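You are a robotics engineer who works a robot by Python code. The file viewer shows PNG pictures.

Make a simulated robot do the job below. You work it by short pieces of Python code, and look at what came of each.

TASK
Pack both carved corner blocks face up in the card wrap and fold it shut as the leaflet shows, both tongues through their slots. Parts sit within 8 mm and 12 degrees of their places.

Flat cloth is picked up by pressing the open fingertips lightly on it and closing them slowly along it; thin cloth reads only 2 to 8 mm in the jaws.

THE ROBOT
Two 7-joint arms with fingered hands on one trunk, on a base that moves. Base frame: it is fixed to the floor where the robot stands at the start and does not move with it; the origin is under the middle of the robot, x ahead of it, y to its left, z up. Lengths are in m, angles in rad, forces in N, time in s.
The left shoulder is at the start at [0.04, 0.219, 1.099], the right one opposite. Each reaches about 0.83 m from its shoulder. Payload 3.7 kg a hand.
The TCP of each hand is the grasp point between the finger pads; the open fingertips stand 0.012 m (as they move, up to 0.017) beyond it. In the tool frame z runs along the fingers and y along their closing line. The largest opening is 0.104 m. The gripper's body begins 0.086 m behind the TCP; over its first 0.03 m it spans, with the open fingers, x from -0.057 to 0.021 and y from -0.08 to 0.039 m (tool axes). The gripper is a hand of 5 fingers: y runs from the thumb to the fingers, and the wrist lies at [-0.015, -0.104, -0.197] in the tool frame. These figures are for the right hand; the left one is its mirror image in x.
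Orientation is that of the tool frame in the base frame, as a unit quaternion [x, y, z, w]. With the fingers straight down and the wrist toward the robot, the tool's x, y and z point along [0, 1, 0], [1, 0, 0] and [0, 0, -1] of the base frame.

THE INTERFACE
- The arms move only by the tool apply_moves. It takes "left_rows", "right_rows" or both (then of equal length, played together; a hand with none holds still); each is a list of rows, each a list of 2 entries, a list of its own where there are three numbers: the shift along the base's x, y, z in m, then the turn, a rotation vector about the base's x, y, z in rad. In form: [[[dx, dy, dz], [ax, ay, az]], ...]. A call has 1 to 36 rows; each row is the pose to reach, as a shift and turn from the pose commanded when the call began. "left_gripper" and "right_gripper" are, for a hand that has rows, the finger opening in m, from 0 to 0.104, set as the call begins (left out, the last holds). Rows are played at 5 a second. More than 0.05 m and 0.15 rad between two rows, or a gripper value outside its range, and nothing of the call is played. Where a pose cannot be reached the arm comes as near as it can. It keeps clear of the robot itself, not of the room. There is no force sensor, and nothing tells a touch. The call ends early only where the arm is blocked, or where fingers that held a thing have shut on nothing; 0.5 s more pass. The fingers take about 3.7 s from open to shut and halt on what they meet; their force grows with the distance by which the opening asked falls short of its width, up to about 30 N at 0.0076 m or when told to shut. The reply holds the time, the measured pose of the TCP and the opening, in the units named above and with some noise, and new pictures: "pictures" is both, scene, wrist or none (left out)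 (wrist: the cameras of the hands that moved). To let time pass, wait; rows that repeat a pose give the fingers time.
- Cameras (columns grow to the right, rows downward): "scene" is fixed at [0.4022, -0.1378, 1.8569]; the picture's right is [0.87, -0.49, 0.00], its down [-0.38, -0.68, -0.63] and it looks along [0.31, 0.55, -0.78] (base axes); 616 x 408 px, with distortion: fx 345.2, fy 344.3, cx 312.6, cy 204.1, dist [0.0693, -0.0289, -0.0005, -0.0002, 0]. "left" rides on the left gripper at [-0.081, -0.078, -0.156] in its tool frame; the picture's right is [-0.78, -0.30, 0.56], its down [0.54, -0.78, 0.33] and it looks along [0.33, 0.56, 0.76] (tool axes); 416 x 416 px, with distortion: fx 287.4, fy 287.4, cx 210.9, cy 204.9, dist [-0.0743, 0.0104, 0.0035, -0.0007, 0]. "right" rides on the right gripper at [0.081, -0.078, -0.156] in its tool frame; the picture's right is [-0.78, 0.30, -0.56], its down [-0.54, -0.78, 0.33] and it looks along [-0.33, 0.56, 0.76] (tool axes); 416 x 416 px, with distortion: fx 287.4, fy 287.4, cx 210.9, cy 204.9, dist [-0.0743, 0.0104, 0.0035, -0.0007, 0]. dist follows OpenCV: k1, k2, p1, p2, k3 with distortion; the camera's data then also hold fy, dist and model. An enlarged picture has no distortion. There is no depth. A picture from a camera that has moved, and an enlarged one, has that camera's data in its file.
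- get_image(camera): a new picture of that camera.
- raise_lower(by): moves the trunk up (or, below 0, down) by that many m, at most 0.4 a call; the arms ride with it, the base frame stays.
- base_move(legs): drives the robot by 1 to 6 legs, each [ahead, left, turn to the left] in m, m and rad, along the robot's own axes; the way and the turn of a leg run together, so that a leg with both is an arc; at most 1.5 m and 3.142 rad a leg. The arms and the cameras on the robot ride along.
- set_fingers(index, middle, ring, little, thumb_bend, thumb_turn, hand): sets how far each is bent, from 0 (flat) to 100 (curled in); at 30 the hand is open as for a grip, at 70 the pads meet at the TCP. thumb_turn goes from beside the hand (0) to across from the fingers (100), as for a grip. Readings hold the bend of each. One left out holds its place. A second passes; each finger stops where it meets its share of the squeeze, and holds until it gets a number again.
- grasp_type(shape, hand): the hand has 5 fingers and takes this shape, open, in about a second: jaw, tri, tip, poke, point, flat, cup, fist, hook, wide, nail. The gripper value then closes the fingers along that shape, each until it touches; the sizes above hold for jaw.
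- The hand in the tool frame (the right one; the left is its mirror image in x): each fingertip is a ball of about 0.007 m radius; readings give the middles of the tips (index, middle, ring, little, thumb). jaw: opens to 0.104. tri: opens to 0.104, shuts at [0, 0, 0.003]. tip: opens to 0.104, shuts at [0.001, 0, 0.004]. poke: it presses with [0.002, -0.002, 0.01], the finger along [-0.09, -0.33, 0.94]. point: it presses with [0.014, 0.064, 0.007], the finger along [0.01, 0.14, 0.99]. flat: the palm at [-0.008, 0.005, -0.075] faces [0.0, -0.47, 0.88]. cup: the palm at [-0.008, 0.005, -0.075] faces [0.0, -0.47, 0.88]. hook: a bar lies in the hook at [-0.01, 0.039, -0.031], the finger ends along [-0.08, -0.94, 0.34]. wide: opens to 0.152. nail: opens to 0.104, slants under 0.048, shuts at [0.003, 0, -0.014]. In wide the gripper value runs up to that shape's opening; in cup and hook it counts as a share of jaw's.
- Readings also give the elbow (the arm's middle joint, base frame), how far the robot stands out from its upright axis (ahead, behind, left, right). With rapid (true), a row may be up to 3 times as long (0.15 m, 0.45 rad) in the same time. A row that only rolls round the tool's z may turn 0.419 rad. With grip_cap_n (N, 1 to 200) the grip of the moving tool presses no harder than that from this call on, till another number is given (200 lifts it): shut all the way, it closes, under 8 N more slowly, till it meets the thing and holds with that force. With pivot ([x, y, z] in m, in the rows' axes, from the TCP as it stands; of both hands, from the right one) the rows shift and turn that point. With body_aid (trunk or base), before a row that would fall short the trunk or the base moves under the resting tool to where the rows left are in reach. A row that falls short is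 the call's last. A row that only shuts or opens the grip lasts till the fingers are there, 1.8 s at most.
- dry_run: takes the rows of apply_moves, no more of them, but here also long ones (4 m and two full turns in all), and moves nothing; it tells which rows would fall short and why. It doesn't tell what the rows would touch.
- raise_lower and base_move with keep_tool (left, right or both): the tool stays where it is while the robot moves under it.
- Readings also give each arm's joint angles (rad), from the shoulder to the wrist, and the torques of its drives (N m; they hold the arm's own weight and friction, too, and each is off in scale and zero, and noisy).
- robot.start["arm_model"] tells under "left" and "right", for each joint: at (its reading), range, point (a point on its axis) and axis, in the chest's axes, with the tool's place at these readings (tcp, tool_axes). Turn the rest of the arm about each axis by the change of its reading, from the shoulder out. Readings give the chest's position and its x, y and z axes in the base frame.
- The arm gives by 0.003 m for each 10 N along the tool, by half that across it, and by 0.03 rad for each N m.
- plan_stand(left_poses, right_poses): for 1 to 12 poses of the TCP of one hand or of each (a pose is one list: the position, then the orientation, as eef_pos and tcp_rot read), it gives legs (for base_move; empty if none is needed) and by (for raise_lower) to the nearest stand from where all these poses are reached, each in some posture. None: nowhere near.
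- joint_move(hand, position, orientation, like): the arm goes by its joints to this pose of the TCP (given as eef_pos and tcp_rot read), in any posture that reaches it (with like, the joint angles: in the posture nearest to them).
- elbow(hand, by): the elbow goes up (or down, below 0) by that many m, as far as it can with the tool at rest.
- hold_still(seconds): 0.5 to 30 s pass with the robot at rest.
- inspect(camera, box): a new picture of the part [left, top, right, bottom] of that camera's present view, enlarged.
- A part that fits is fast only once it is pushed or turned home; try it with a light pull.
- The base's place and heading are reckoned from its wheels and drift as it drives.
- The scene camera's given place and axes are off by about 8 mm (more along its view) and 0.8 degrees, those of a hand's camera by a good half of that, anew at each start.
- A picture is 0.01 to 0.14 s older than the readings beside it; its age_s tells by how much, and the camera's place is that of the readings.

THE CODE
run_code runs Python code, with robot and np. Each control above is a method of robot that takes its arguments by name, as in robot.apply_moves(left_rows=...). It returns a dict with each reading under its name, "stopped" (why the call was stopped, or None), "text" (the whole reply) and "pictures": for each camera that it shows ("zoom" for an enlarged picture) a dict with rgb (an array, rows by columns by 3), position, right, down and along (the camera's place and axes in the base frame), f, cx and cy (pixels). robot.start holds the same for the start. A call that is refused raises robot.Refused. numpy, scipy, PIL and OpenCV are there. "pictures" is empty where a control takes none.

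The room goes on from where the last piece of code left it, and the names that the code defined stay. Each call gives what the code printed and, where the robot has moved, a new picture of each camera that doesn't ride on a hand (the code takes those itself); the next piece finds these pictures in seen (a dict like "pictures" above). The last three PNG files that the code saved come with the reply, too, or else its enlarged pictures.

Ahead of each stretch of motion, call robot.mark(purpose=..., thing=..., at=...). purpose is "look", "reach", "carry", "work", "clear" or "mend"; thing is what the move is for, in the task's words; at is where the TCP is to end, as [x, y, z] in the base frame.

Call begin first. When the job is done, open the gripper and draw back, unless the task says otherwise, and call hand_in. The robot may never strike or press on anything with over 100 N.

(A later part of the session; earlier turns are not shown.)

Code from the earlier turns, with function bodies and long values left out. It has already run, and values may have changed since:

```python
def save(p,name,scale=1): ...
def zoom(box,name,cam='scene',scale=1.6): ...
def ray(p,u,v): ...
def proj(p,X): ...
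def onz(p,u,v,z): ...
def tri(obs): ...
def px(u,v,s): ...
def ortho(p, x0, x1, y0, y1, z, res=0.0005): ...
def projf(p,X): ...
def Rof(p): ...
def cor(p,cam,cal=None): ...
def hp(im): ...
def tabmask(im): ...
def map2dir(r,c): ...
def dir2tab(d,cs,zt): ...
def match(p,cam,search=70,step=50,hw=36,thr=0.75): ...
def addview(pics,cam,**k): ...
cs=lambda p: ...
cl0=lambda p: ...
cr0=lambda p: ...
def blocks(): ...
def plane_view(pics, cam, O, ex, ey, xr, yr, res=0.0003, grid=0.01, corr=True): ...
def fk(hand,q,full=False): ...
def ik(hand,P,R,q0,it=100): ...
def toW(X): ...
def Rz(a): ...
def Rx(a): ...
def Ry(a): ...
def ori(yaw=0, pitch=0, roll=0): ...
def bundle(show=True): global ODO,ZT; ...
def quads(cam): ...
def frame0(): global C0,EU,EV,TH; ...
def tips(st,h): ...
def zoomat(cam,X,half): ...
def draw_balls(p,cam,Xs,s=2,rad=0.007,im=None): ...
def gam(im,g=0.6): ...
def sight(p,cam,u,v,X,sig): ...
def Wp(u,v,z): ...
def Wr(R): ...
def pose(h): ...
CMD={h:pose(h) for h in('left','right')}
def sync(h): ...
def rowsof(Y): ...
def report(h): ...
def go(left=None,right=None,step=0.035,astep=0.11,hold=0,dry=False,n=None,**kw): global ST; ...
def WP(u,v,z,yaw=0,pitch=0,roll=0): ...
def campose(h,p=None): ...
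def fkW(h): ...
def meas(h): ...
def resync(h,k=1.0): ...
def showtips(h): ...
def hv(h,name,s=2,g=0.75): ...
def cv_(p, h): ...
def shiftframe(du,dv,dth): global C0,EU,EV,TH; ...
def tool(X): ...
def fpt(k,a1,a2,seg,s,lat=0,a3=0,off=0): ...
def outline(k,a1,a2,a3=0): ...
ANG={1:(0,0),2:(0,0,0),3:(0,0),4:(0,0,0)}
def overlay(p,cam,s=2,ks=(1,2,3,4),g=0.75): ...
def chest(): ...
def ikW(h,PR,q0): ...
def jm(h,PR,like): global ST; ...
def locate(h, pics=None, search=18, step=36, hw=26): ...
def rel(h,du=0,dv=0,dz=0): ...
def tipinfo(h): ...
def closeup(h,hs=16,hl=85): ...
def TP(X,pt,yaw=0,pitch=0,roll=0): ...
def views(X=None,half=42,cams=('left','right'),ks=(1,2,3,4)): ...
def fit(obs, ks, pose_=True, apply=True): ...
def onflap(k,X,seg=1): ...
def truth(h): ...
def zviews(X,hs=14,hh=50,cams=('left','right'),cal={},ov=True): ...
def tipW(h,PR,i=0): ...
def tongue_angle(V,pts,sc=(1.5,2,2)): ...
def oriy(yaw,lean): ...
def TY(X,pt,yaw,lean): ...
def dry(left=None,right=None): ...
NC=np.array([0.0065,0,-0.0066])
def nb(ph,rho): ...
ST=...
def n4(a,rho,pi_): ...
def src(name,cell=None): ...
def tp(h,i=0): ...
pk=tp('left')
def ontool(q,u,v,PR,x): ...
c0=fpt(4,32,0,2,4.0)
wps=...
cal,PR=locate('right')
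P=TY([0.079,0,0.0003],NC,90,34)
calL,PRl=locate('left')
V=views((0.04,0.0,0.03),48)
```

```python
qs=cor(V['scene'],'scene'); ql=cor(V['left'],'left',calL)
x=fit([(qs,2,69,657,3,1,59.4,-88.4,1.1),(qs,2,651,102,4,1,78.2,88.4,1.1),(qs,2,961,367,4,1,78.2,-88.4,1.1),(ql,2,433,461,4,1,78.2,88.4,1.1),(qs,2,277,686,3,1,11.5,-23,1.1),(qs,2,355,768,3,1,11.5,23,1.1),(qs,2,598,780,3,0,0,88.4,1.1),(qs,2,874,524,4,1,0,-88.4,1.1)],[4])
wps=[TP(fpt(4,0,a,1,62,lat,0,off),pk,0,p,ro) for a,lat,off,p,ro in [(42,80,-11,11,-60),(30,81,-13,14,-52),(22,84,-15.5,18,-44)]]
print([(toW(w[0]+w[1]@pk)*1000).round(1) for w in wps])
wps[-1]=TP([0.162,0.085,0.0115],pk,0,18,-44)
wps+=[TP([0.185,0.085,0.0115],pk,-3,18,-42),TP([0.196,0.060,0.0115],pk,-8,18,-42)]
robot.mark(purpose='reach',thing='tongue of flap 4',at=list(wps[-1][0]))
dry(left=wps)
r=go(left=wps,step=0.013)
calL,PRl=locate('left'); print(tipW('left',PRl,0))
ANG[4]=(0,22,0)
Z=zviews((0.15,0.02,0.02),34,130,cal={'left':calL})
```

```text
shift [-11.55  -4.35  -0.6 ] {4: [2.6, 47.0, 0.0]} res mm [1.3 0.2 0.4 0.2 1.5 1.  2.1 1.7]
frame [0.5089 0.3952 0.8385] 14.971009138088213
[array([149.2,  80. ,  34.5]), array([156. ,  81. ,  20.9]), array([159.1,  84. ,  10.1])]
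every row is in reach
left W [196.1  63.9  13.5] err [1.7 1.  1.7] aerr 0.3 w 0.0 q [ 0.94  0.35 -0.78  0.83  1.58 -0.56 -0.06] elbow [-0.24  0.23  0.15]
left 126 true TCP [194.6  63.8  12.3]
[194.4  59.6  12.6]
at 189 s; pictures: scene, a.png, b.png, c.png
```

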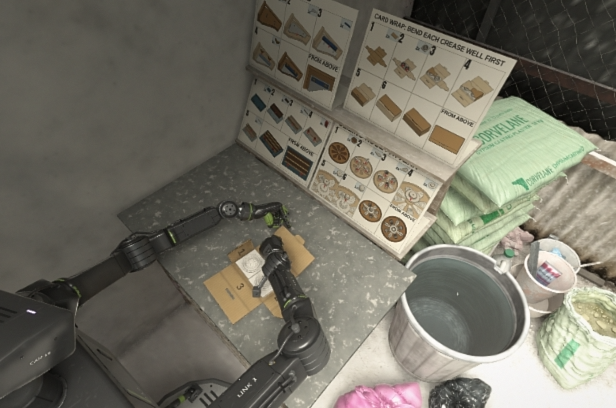

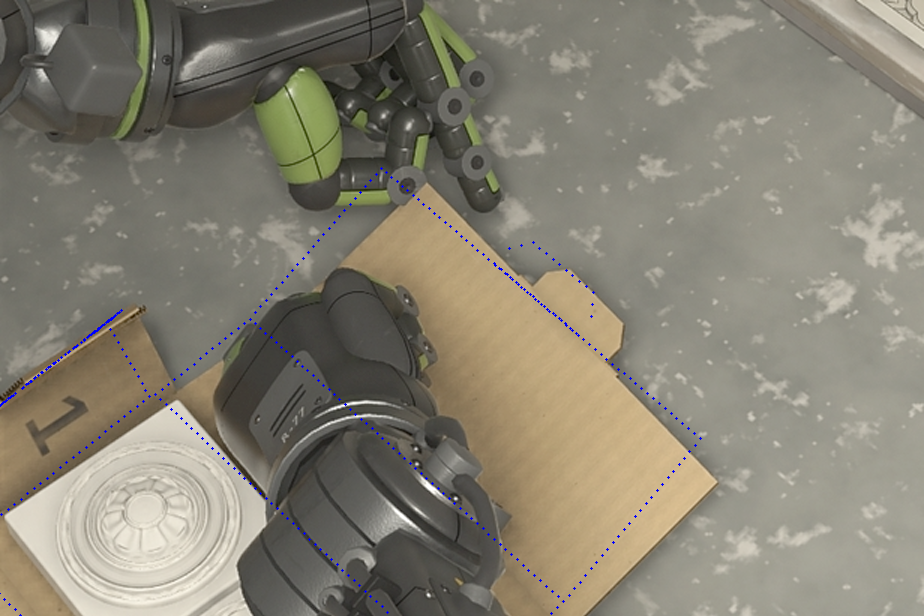

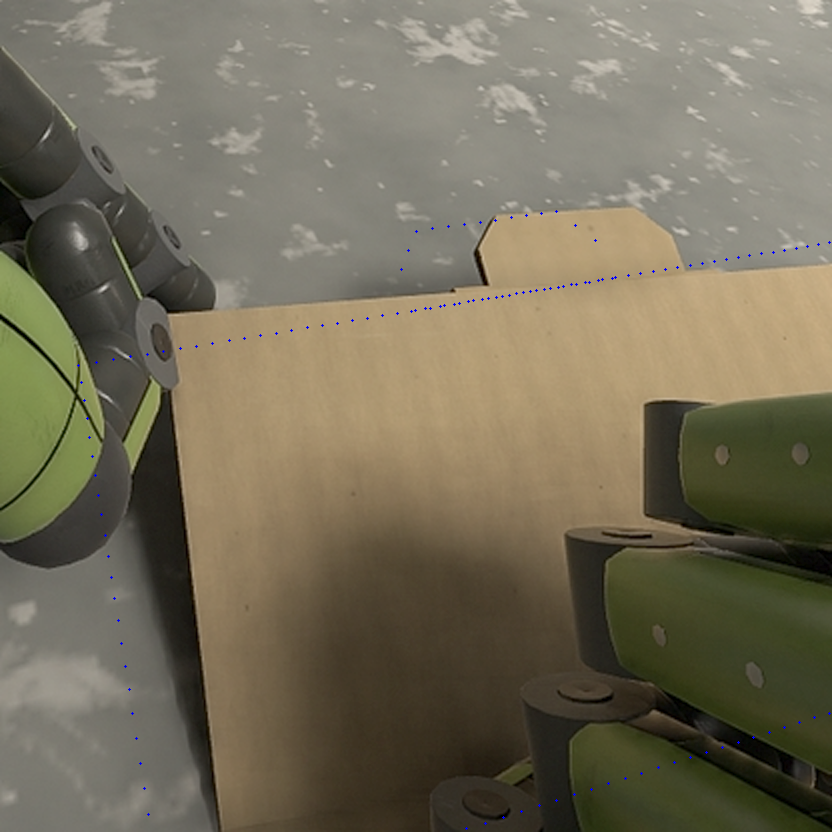

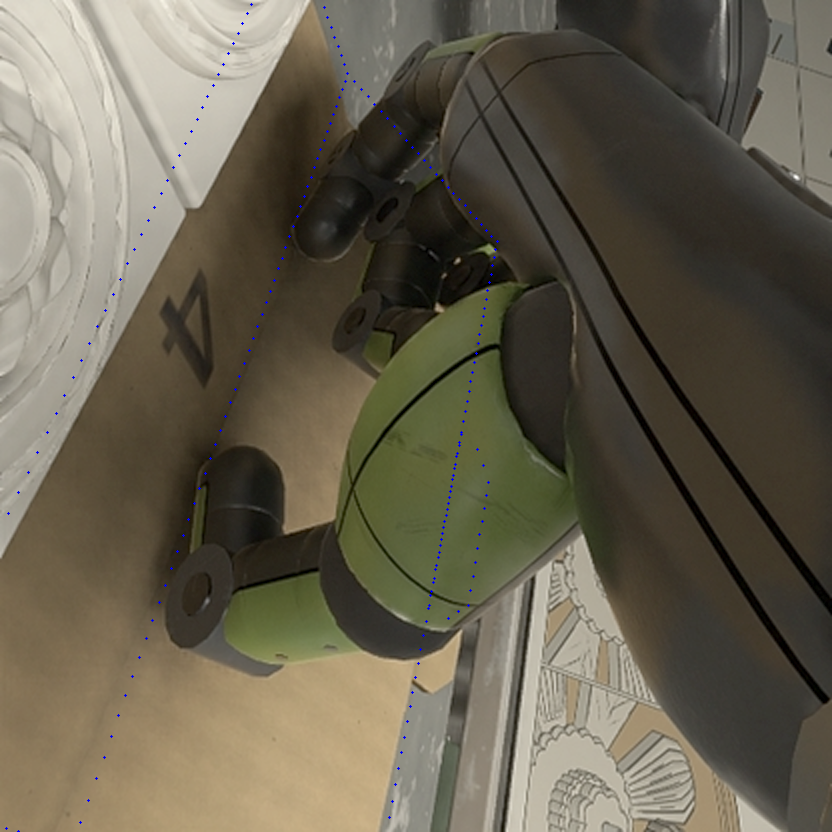

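```python
S=zoomat('scene',Wp(0.0,-0.02,0.0),56); save(overlay(S,'scene',2),'a.png')
qs=cor(Z['scene'],'scene'); ql=cor(Z['left'],'left',calL)
ANG[4]=(0,14,0)
x=fit([(qs,1.5,428,184,4,1,77.2,88.4,1.1),(qs,1.5,717,483,4,1,77.2,-88.4,1.1),(ql,2,497,216,4,2,16,17,1.1),(ql,2,637,208,4,2,16,-17,1.1),(qs,1.5,563,271,4,2,16,17,1.1),(qs,1.5,623,328,4,2,16,-17,1.1),(qs,1.5,176,388,4,0,0,88.4,1.1)],[4],apply=False)
for nm,o in [('tipL',[(qs,*px(563,271,1.5)),(ql,*px(497,216,2))]),('tipR',[(qs,*px(623,328,1.5)),(ql,*px(637,208,2))]),('midL',[(qs,*px(545,272,1.5)),(ql,*px(478,247,2))]),('midR',[(qs,*px(622,346,1.5)),(ql,*px(674,236,2))]),('rootL',[(qs,*px(532,286,1.5)),(ql,*px(490,287,2))]),('rootR',[(qs,*px(607,360,1.5)),(ql,*px(682,268,2))])]:
    X,e=tri(o); print(nm,(toW(X)*1000).round(1),e)
```

```text
shift [-1.01 -0.09 -5.71] {4: [13.4, -3.3, 27.0]} res mm [0.3 0.8 0.9 0.9 1.3 1.1 0.9]
tipL [182.2  -1.7  37.7] [0.0007, 0.0007]
tipR [180.7 -35.8  35.8] [0.0006, 0.0006]
midL [178.    4.3  34.4] [0.0002, 0.0002]
midR [174.5 -40.7  33.9] [0.0005, 0.0005]
rootL [170.9   4.8  31. ] [0.0003, 0.0003]
rootR [167.9 -39.4  30.7] [0.0001, 0.0001]
at 189 s; pictures: a.png
```

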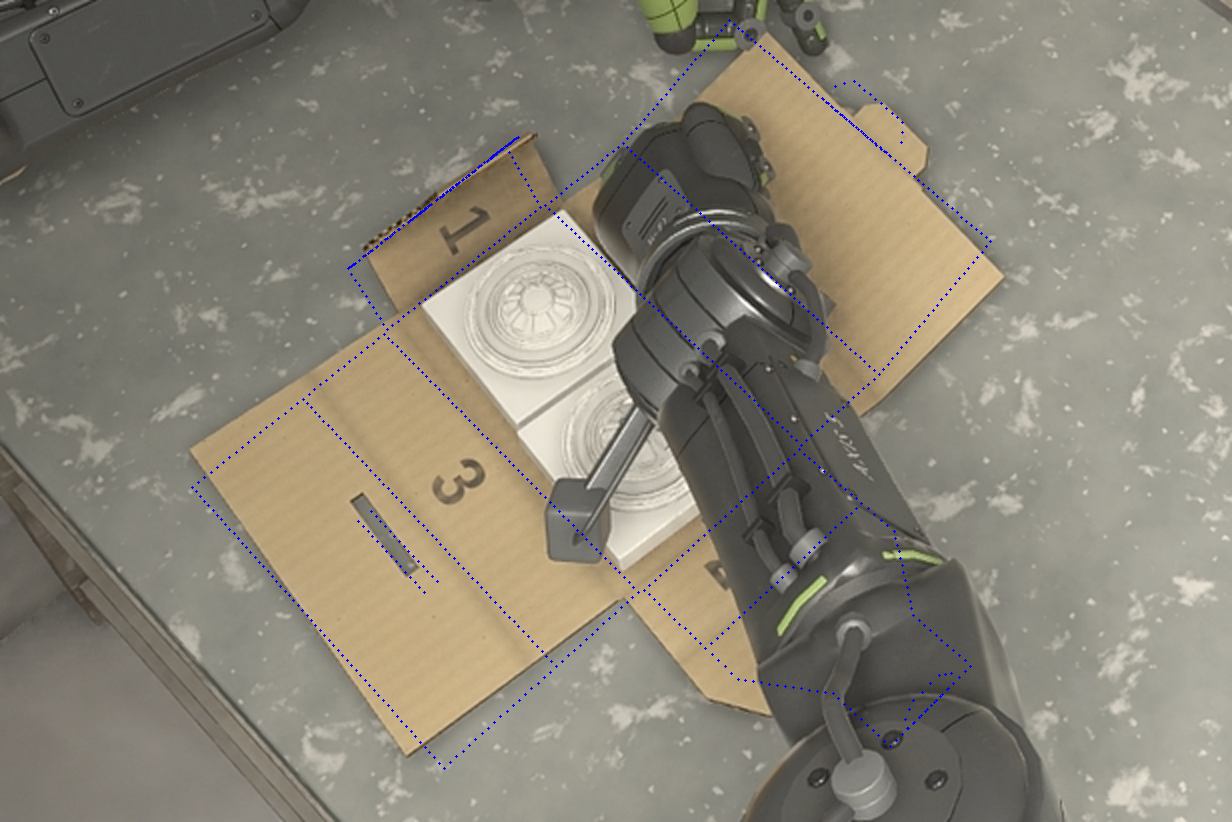

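```python
q2=cor(S,'scene')
ANG[4]=(0,20,0)
x=fit([(qs,1.5,428,184,4,1,77.2,88.4,1.1),(qs,1.5,717,483,4,1,77.2,-88.4,1.1),(ql,2,497,216,4,2,16,17,1.1),(ql,2,637,208,4,2,16,-17,1.1),(qs,1.5,563,271,4,2,16,17,1.1),(qs,1.5,623,328,4,2,16,-17,1.1),
(ql,2,490,287,4,2,0,22.5,1.1),(ql,2,682,268,4,2,0,-22.5,1.1),(ql,2,221,830,4,1,0,88.4,1.1),
(q2,2,190,451,3,1,59.4,-88.4,1.1),(q2,2,407,755,3,1,59.4,88.4,1.1),(q2,2,621,598,3,0,0,88.4,1.1),(q2,2,866,414,4,1,0,-88.4,1.1)],[4])
print(tipW('left',PRl,0),tipW('right',pose('right'),0),tipW('right',pose('right'),4))
Z=zviews((0.15,0.02,0.02),34,130,cal={'left':calL})
```

```text
shift [ 0.2  -0.8  -5.72] {4: [-1.4, 23.0, 2.9]} res mm [1.4 1.7 0.7 1.1 1.7 0.4 1.4 3.  0.3 0.7 0.7 2.  7.9]
frame [0.5093 0.3944 0.8385] 9.24919845511914
[187.3  79.4  12.6] [86.6 42.5 11.3] [ 92.6 -16.8  11.8]
at 189 s; pictures: a.png, b.png, c.png
```

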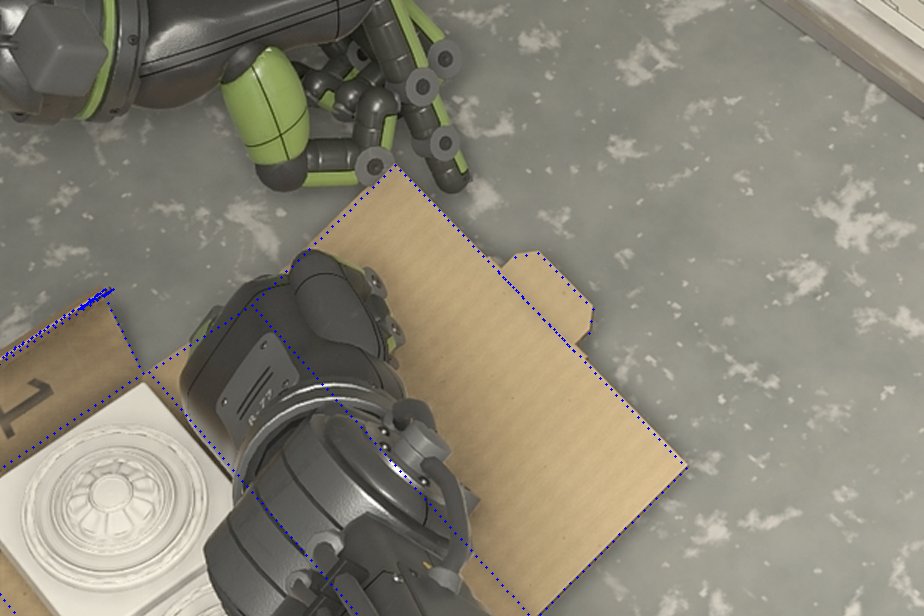

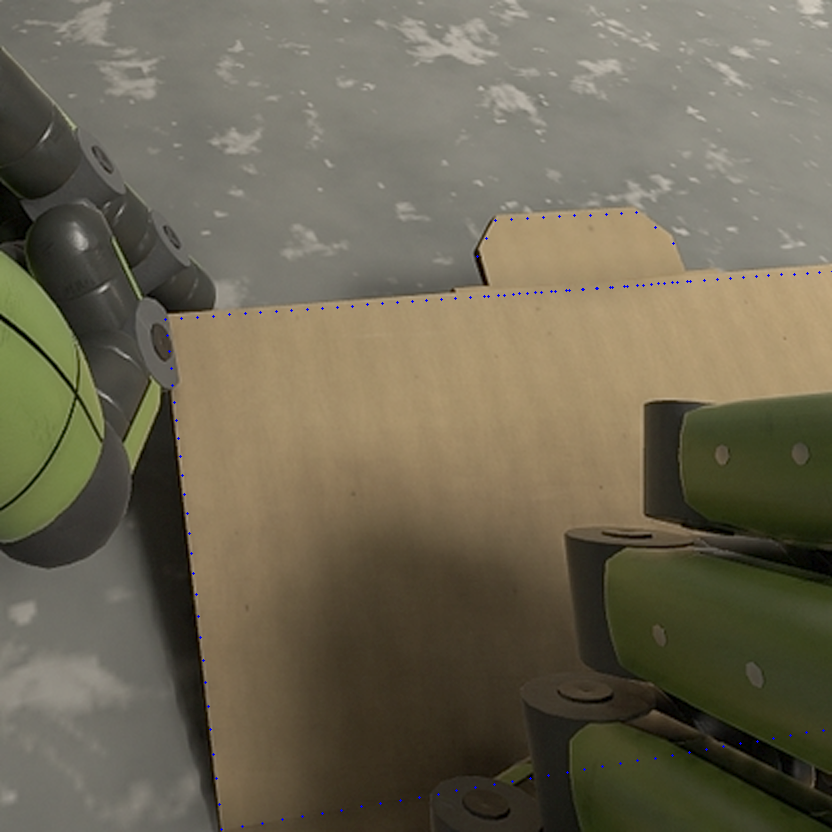

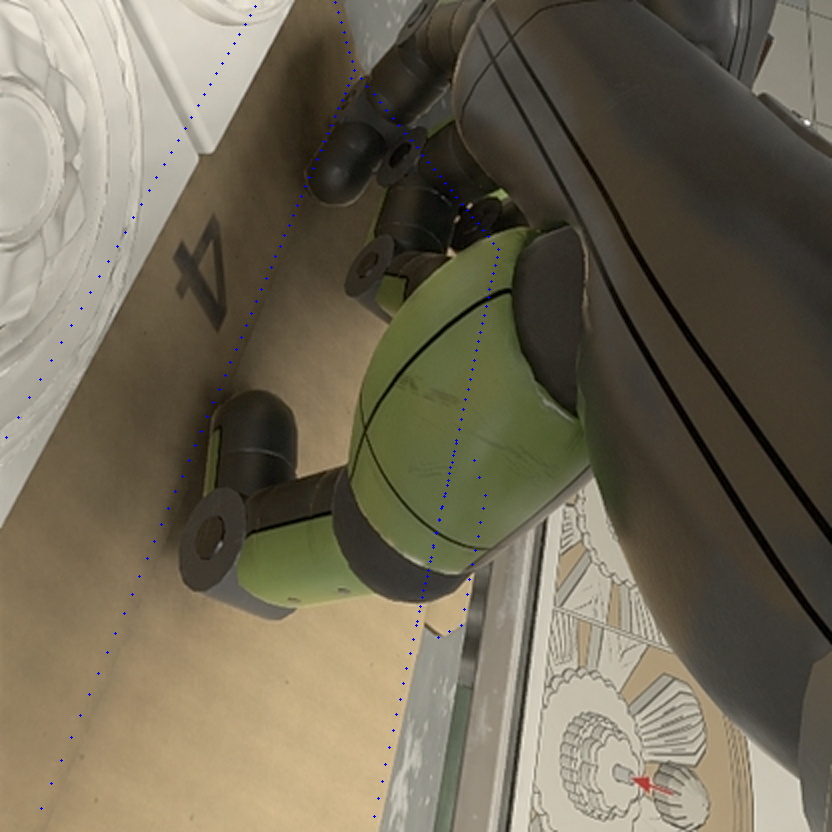

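```python
pk=tp('left')
Rr=[TY([0.088,0.008,0.016],NC,94,34),TY([0.110,-0.020,0.024],NC,92,35),TY([0.123,-0.028,0.018],NC,90,35),TY([0.1255,-0.028,0.0075],NC,90,35)]
L=[TP([0.197,0.086,0.015],pk,-4,16,-41),TP([0.208,0.060,0.020],pk,-8,12,-37),TP([0.206,0.025,0.018],pk,-10,9,-34),TP([0.202,0.010,0.0125],pk,-10,8,-34)]
dry(left=L,right=Rr)
print(ikW('left',L[-1],ST['left_joint angles']),ikW('left',L[1],ST['left_joint angles']))
```

```text
left hand would fall short: row 3 (row 3: the arm is stretched; short by 0.023 m and 0.07 rad; another posture of the arm reaches the last pose; with body_aid the robot looks for a place from which the rows are in reach)
(array([ 1.2381, -0.0085, -0.6392,  0.1462,  1.5205, -0.8207, -0.4913]), np.float64(9.951478528529984e-05)) (array([ 1.2288,  0.0628, -0.5081,  0.1311,  1.5389, -0.8194, -0.5766]), np.float64(0.0007303049409941474))
at 189 s; pictures: scene
```

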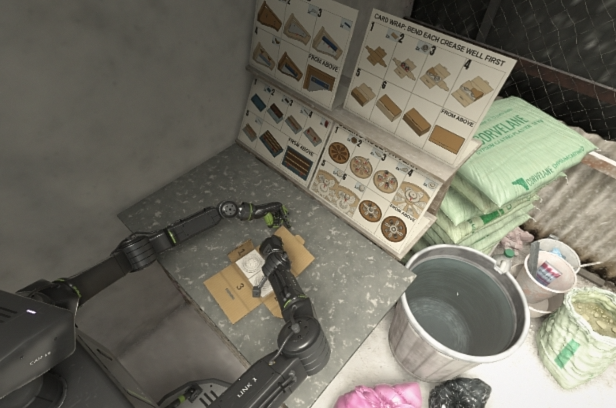

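```python
L=[TP([0.197,0.086,0.015],pk,-2,17,-41),TP([0.207,0.060,0.022],pk,-2,15,-37),TP([0.205,0.025,0.020],pk,-2,14,-34),TP([0.201,0.009,0.0125],pk,-2,13,-34)]
print(ikW('left',L[-1],ST['left_joint angles']),ikW('left',L[2],ST['left_joint angles']))
d=go(left=L,right=Rr,step=0.012,dry=True)
if 'fall short' not in d['text']:
    robot.mark(purpose='reach',thing='tongue of flap 4',at=list(L[-1][0]))
    r=go(left=L,right=Rr,step=0.012)
    calL,PRl=locate('left'); print(tipW('left',PRl,0),tipW('right',pose('right'),0),tipW('right',pose('right'),4))
    ANG[4]=(0,8,3)
    Z=zviews((0.16,0.0,0.015),30,110,cal={'left':calL})
```

```text
(array([ 1.041 ,  0.2318, -0.951 ,  0.7939,  1.305 , -0.5617,  0.2147]), np.float64(2.957890585376301e-16)) (array([ 1.0458,  0.2454, -0.9194,  0.7821,  1.3271, -0.5701,  0.1689]), np.float64(2.2051806581188747e-16))
9 rows every row is in reach
left fingertips at the last pose, as now bent (base frame): [[0.708, 0.436, 0.851], [0.688, 0.47, 0.884], [0.681, 0.487, 0.881], [0.676, 0.5, 0.88], [0.693, 0.455, 0.888]]
right fingertips at the last pose, as now bent (base frame): [[0.634, 0.416, 0.856], [0.628, 0.381, 0.89], [0.637, 0.379, 0.905], [0.643, 0.379, 0.917], [0.643, 0.356, 0.857]]
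left W [202.8  12.4  13.4] err [ 1.9 -0.5  0.6] aerr 0.6 w 0.0 q [ 1.06  0.24 -1.    0.8   1.33 -0.56  0.24] elbow [-0.23  0.17  0.18]
right W [135.  -29.1   6.7] err [ 0.6 -1.   0.9] aerr 0.2 w 0.0447 q [ 1.56  0.27 -2.04  1.29  1.02 -0.34 -0.03] elbow [-0.08 -0.37  0.3 ]
left 94 true TCP [201.6  12.8  13.1]
[201.3   8.5  11.6] [126.2  -0.3  17.8] [125.7 -58.9  17.8]
at 192 s; pictures: scene, a.png, b.png, c.png
```

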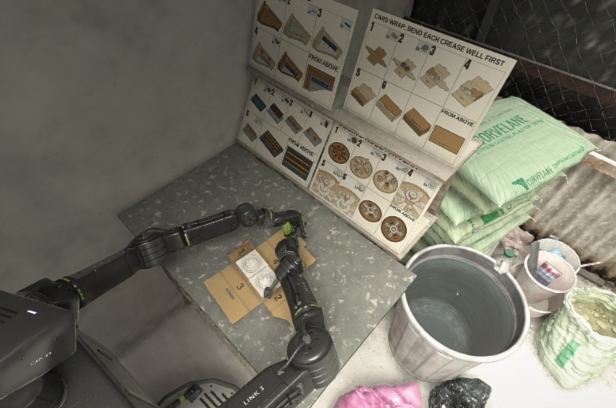

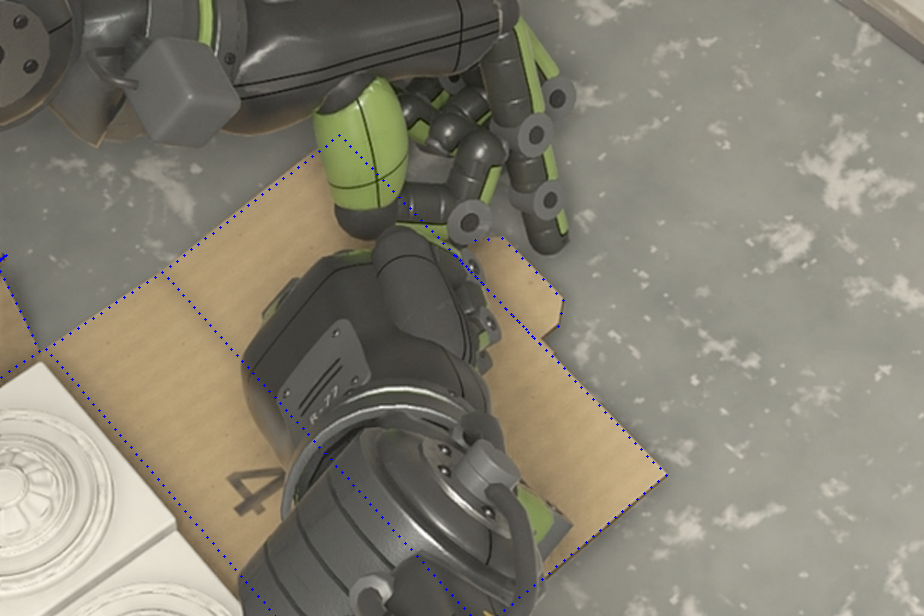

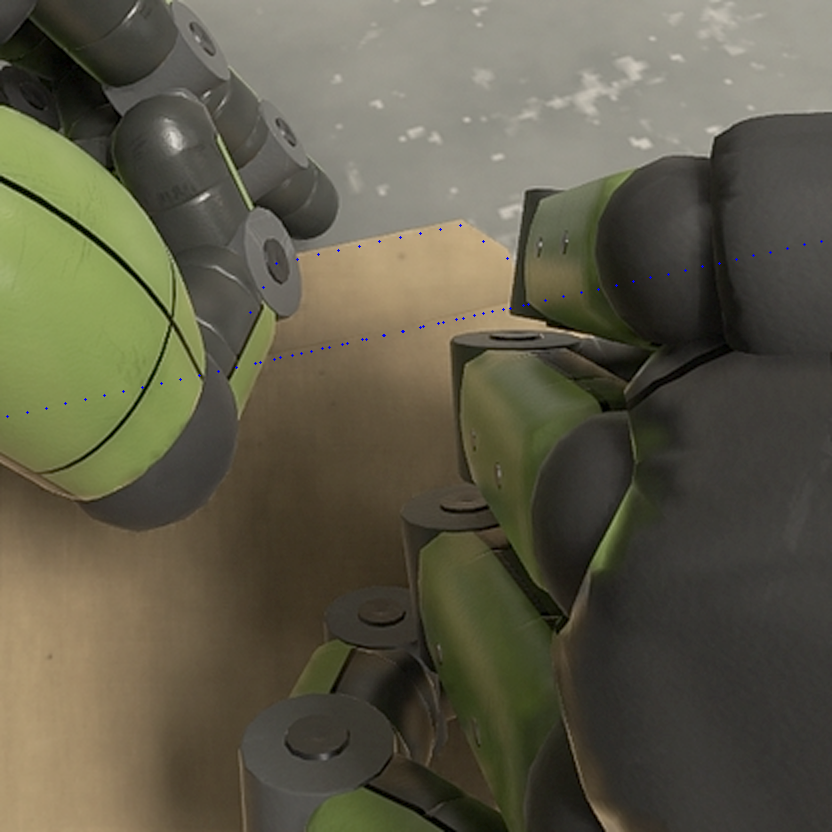

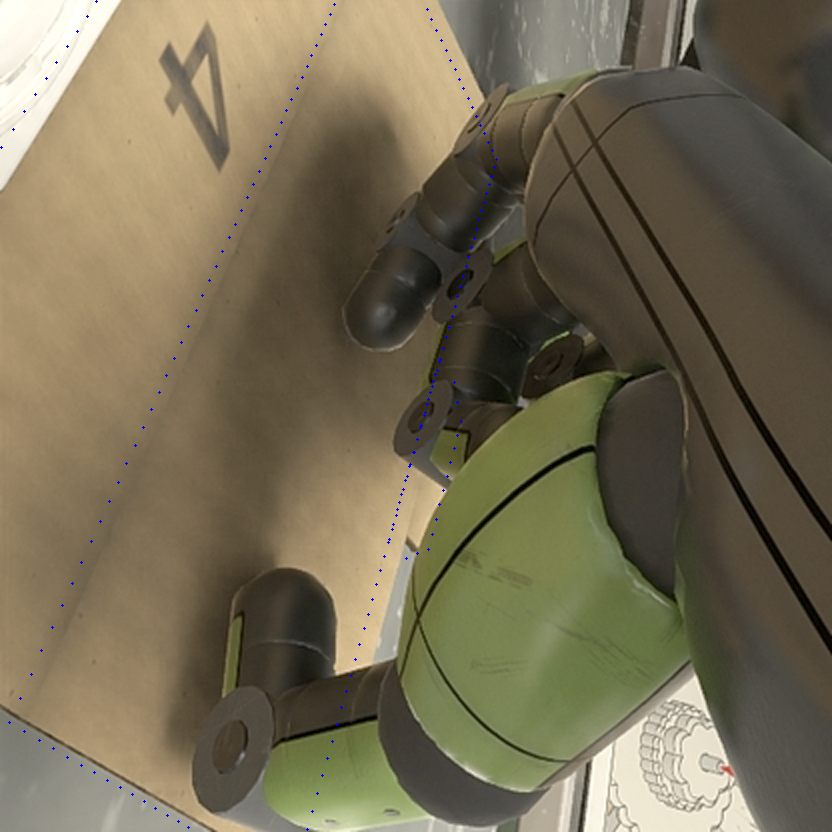

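```python
tipinfo('right'); tipinfo('left'); print(ST['right_bend'])
P=TP([0.1875,0.007,0.0085],pk,-3,13,-34)
robot.mark(purpose='work',thing='tongue of flap 4',at=list(P[0]))
r=go(left=[TP([0.196,0.008,0.009],pk,-2,13,-34),P],step=0.007)
r=go(right=[TY([0.126,-0.028,-0.002],NC,90,35)],step=0.003,grip_cap_n=20)
calL,PRl=locate('left'); print(tipW('left',PRl,0),tipW('right',pose('right'),0),tipW('right',pose('right'),4)); tipinfo('right'); tipinfo('left')
ANG[4]=(0,0,60)
Z=zviews((0.17,0.0,0.01),22,70,cal={'left':calL})
```

```text
right tq [16.44, -0.75, 6.61, -1.29, -0.19, 0.38, 0.03] idx [0.0009, 0.0289, -0.0141] th [0.0014, -0.0297, -0.0145] w 0.0447
left tq [13.47, 0.37, 5.38, 3.93, 0.38, 1.05, 0.01] idx [-0.0027, -0.0009, 0.0035] th [-0.0052, -0.0028, -0.0406] w 0.0
[62.0, 93.0, 95.0, 96.0, 40.0, 100.0]
left W [188.9  12.1  11. ] err [1.2 1.1 2.2] aerr 0.3 w 0.0 q [ 1.03  0.29 -1.    0.89  1.3  -0.56  0.28] elbow [-0.24  0.19  0.17]
right W [134.8 -29.7   3.7] err [ 0.  -1.7  7.4] aerr 0.4 w 0.0449 q [ 1.54  0.27 -2.04  1.28  1.01 -0.33 -0.03] elbow [-0.08 -0.37  0.3 ]
left 100 true TCP [188.2  11.1  10.2]
[191.7   7.8   8.9] [124.8   0.2  14.8] [125.5 -59.4  15.7]
right tq [11.9, -1.86, 2.61, -1.58, 0.02, -0.19, -0.02] idx [0.0018, 0.03, -0.0147] th [0.0007, -0.0296, -0.0153] w 0.0449
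left tq [12.04, -0.01, 4.4, 3.58, 0.42, -0.06, -0.03] idx [-0.0018, 0.003, 0.0035] th [-0.0052, -0.0028, -0.0406] w 0.0
at 195 s; pictures: scene, a.png, b.png, c.png
```

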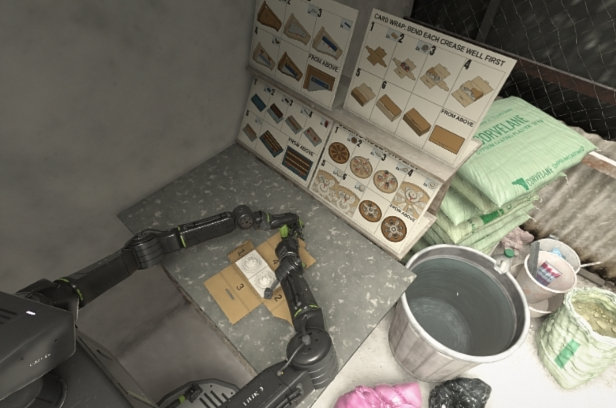

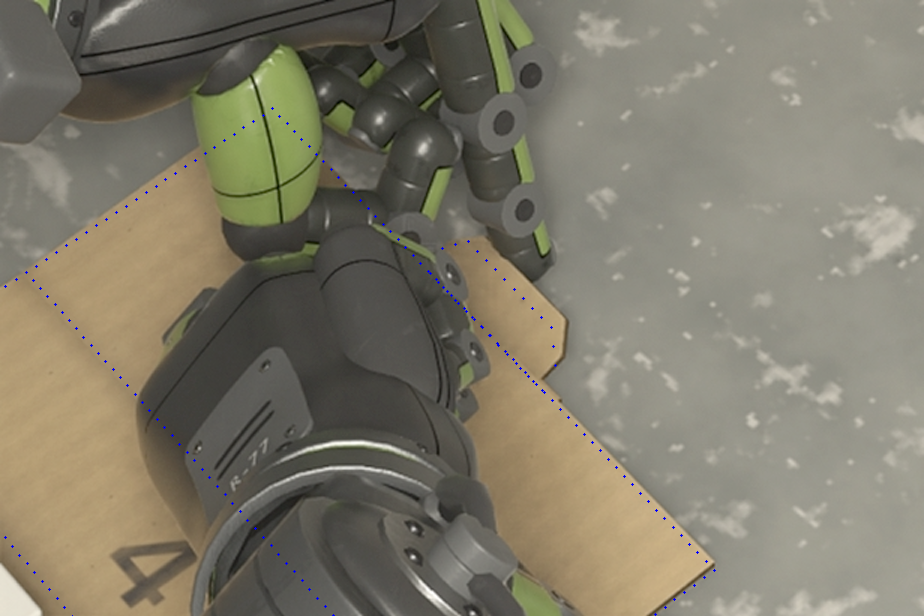

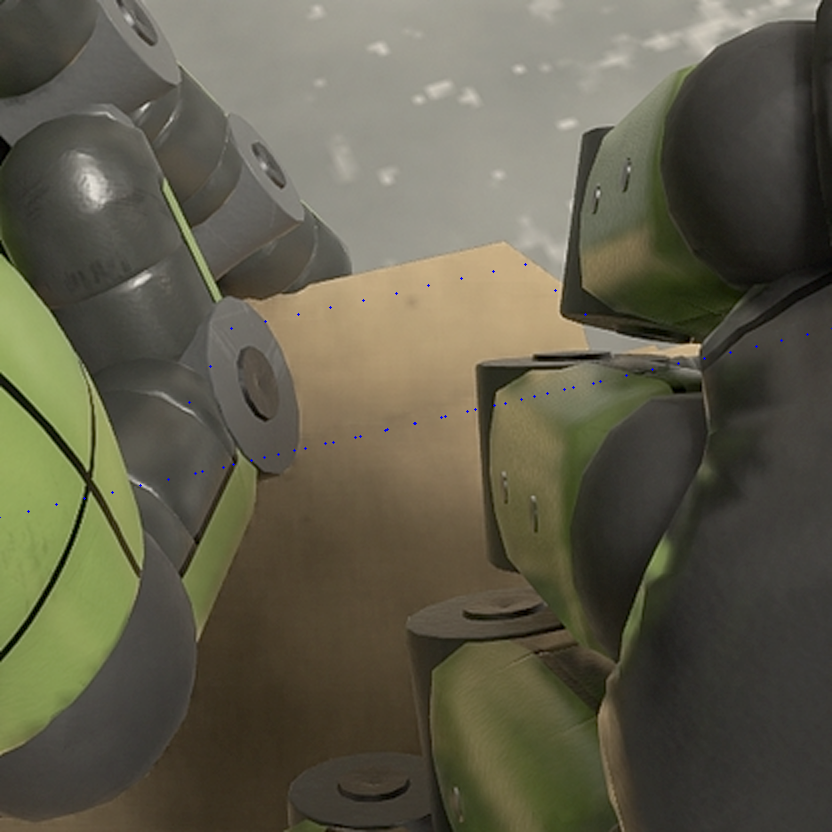

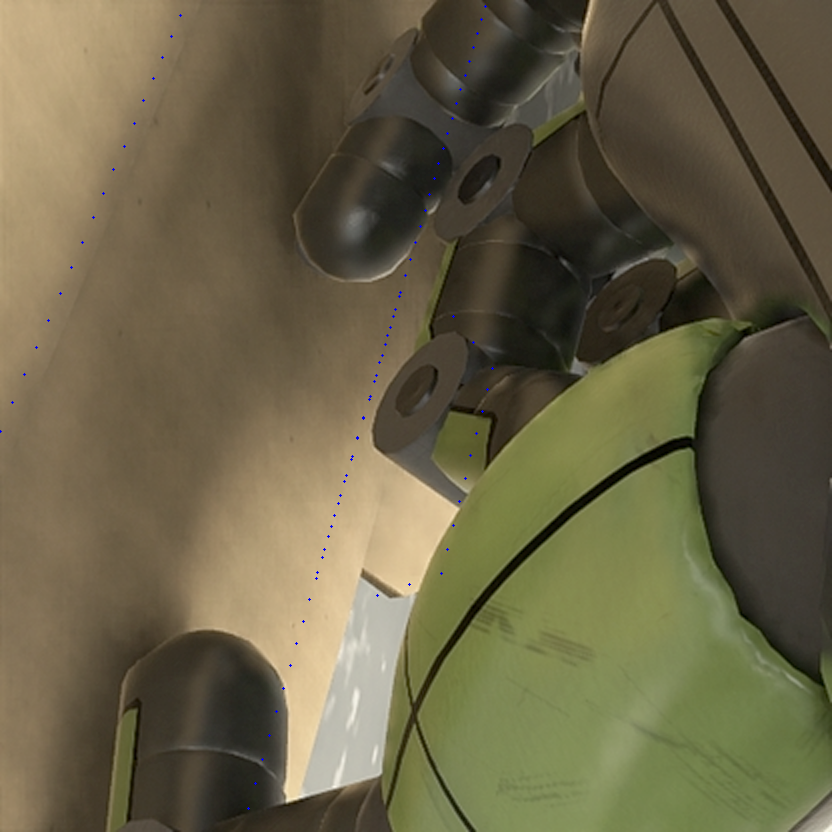

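```python
qs=cor(Z['scene'],'scene'); ql=cor(Z['left'],'left',calL); qr=cor(Z['right'],'right')
for nm,o in [('tipR',[(qs,*px(566,319,1.5)),(ql,*px(504,241,2))]),('rootR',[(qs,*px(541,378,1.5)),(qr,*px(364,570,2))])]:
    X,e=tri(o); print(nm,(toW(X)*1000).round(1),e)
ANG[4]=(0,4,30)
x=fit([(qs,1.5,566,319,4,2,16,-17,1.1),(ql,2,504,241,4,2,16,-17,1.1),(qs,1.5,541,378,4,2,0,-22.5,1.1),(qr,2,364,570,4,2,0,-22.5,1.1),(qs,1.5,712,563,4,1,77.2,-88.4,1.1),(qs,1.5,484,236,4,2,16,17,1.1)],[4],apply=False)
cal,PR=locate('right'); print(tipW('right',PR,0),tipW('right',PR,4))
V=views((0.06,0.0,0.03),48)
```

```text
tipR [187.3 -15.9  12.6] [0.0, 0.0]
rootR [173.6 -22.    7.6] [0.0006, 0.0006]
shift [17.12 -2.92  1.15] {4: [-38.0, 64.5, -12.0]} res mm [1.1 0.3 0.9 0.7 0.9 0.6]
right 49 true TCP [135.5 -30.8   1.1]
[125.6  -0.8  12.1] [126.  -60.4  13.3]
at 195 s; pictures: a.png, b.png, c.png
```

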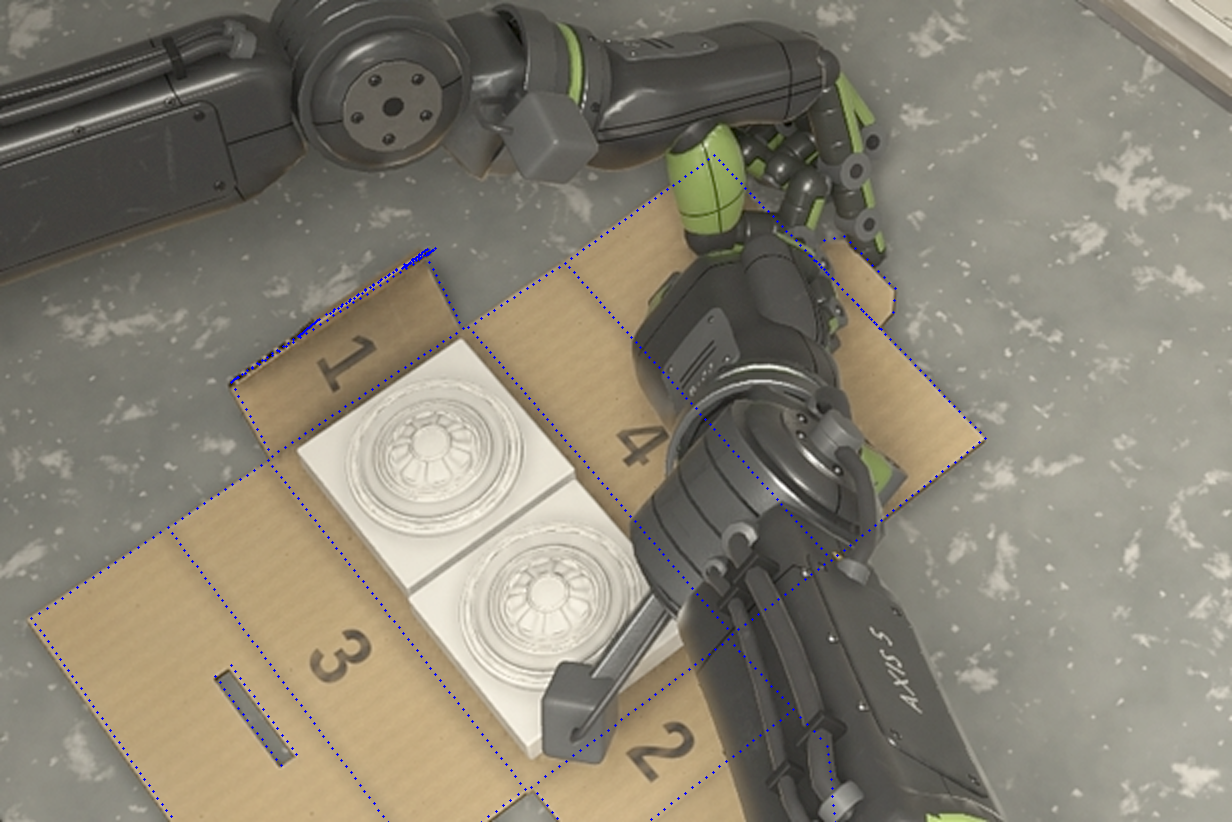

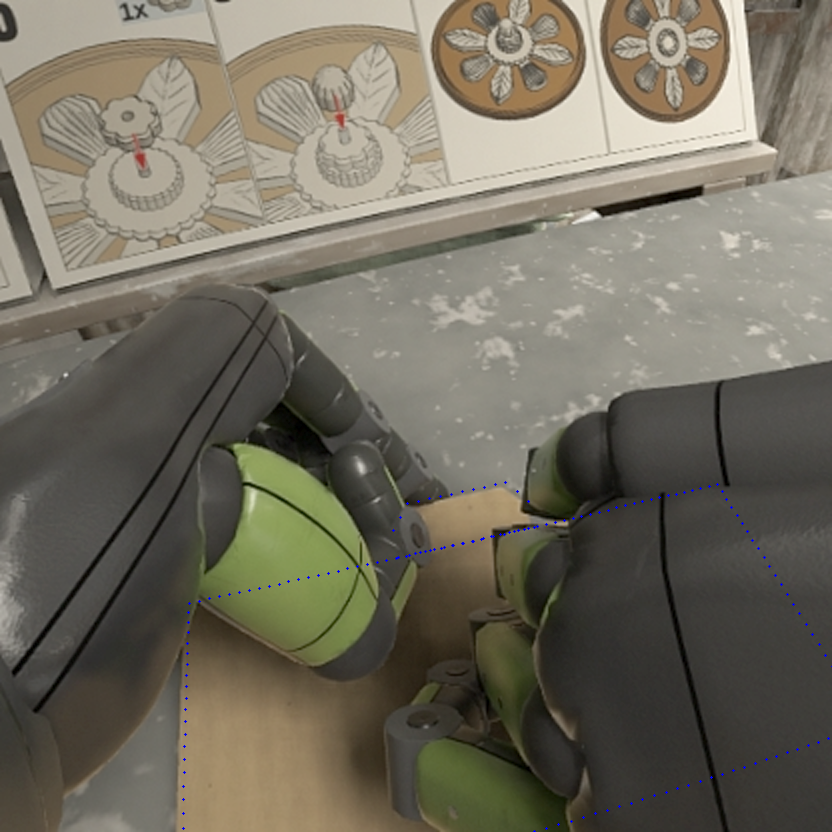

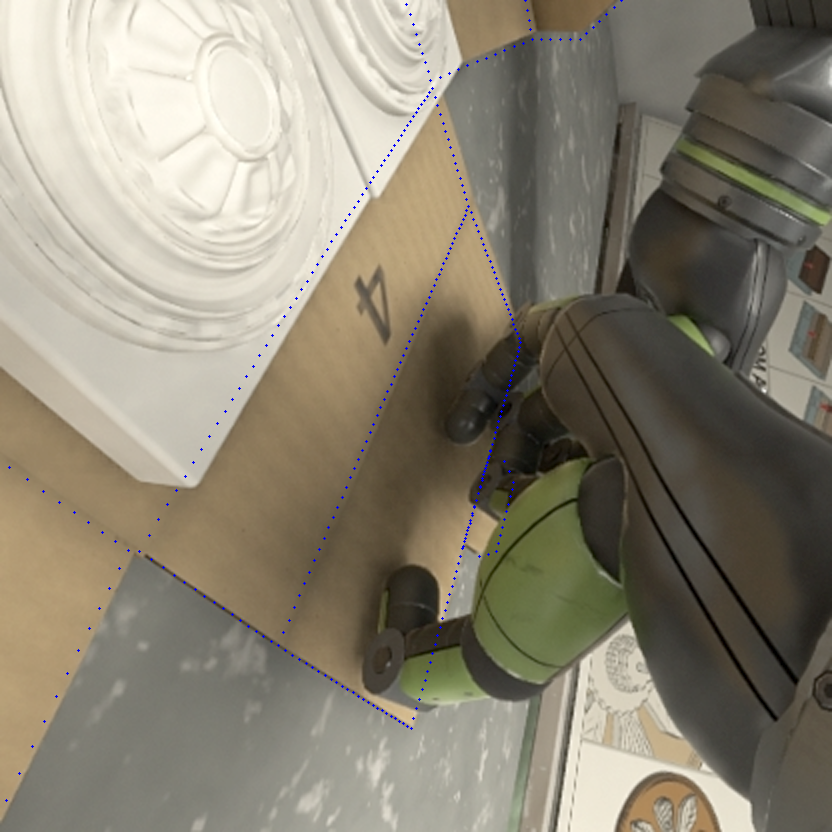

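```python
r=go(left=[rel('left',-0.005,0,0.0005),rel('left',-0.0105,0,0.004)],right=[rel('right',0,0,-0.002),rel('right',0.001,0,-0.004)],step=0.003,grip_cap_n=30)
calL,PRl=locate('left'); print(tipW('left',PRl,0),tipW('right',pose('right'),0),tipW('right',pose('right'),4)); tipinfo('right'); tipinfo('left')
ANG[4]=(0,0,70)
Z=zviews((0.17,0.0,0.01),22,70,cal={'left':calL})
```

```text
left W [177.7  11.9  14.8] err [0.5 0.7 2. ] aerr 0.2 w 0.0 q [ 1.01  0.32 -1.02  0.97  1.25 -0.56  0.36] elbow [-0.25  0.2   0.17]
right W [134.  -28.7   2.4] err [-2.  -1.  10.1] aerr 0.4 w 0.0447 q [ 1.54  0.26 -2.05  1.27  1.02 -0.32 -0.04] elbow [-0.08 -0.37  0.3 ]
left 103 true TCP [177.1  11.1  13.9]
[175.7   7.7  14.1] [123.9   1.3  13.5] [124.6 -59.1  13.5]
right tq [9.81, -1.2, 1.34, -2.04, 0.2, -0.56, 0.08] idx [0.0018, 0.03, -0.0147] th [0.0013, -0.0304, -0.0147] w 0.0447
left tq [12.38, 0.44, 5.13, 3.92, 0.41, 0.36, 0.04] idx [-0.003, -0.0016, 0.0016] th [-0.0052, -0.0028, -0.0406] w 0.0
at 197 s; pictures: scene, a.png, b.png, c.png
```

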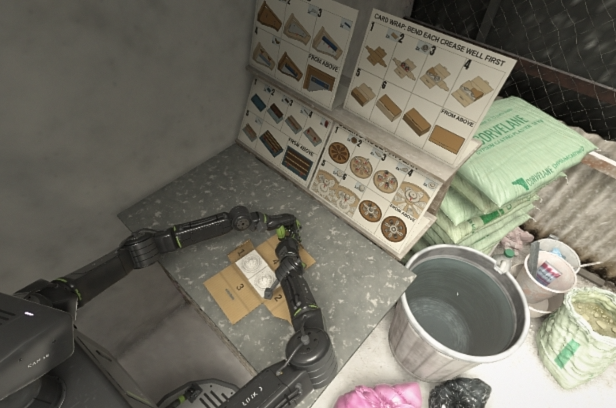

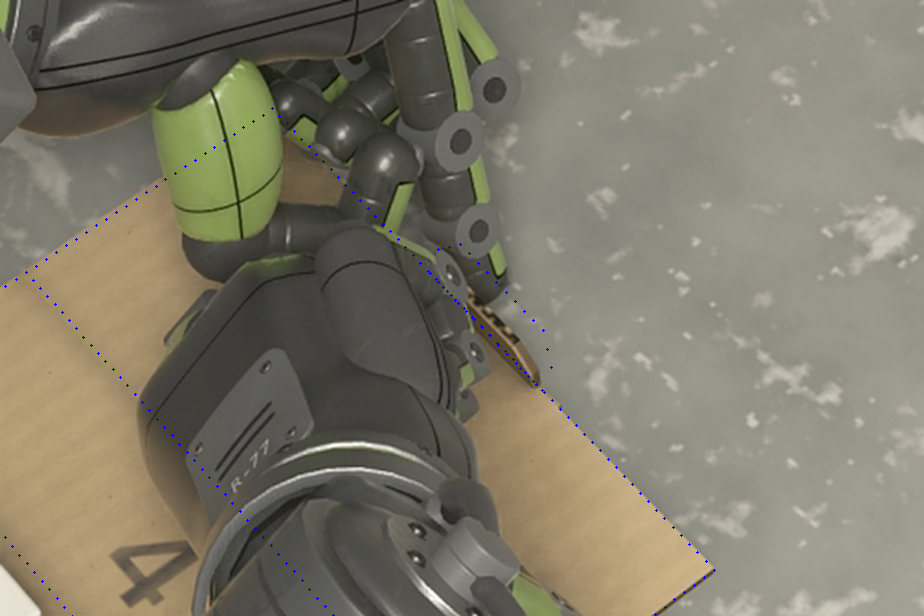

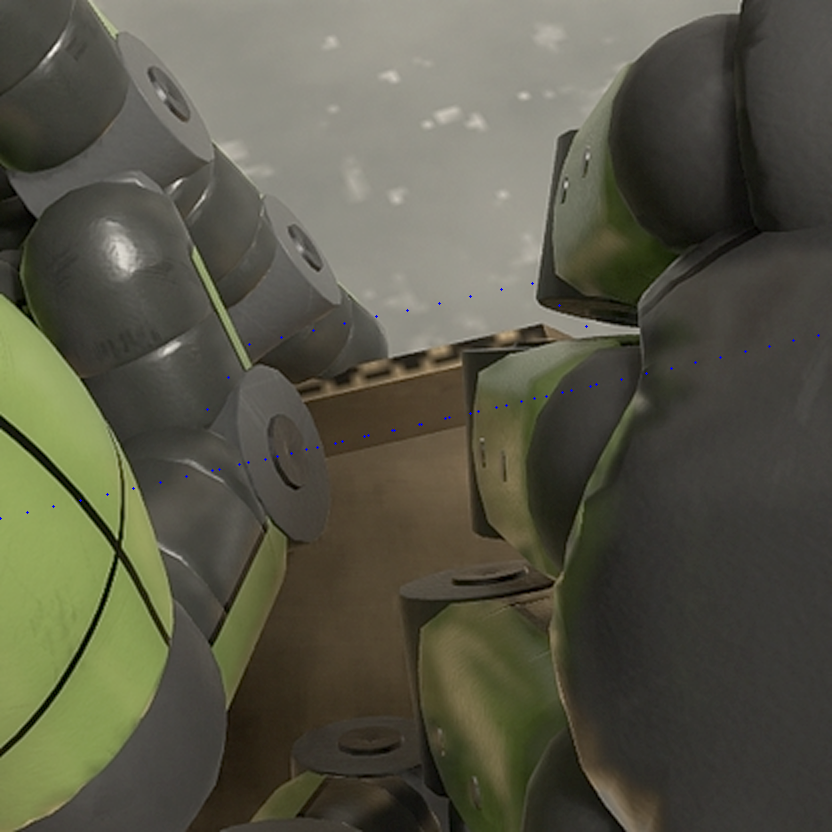

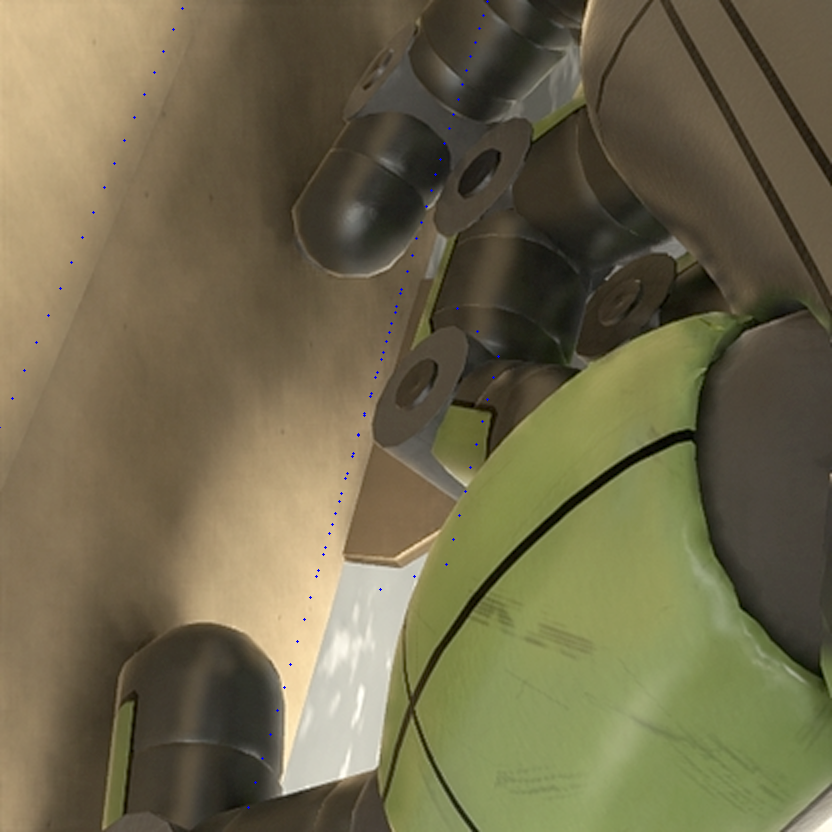

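```python
pk=tp('left')
c=toW(CMD['left'][0]+CMD['left'][1]@pk); print(c)
r=go(left=[TP([0.169,0.008,0.0130],pk,-8,12,-36),TP([0.1635,0.009,0.0105],pk,-12,12,-38),TP([0.1615,0.009,0.0065],pk,-13,12,-38)],step=0.005,hold=3)
calL,PRl=locate('left'); print(tipW('left',PRl,0)); tipinfo('left')
ANG[4]=(0,0,175)
Z=zviews((0.17,0.0,0.01),22,70,cal={'left':calL},ov=False)
```

```text
[0.1756 0.0077 0.0129]
left W [166.2  11.7  10.9] err [ 2.7 -0.   4.8] aerr 0.4 w 0.0 q [ 1.01  0.27 -0.87  0.79  1.62 -0.73 -0.16] elbow [-0.24  0.19  0.17]
left 128 true TCP [164.9  11.5  10.7]
[166.9   7.    9.1]
left tq [9.9, 1.17, 2.62, 2.53, -0.14, -1.75, -0.12] idx [-0.0021, 0.0021, 0.0042] th [-0.0052, -0.0028, -0.0406] w 0.0
at 199 s; pictures: scene, a.png, b.png, c.png
```

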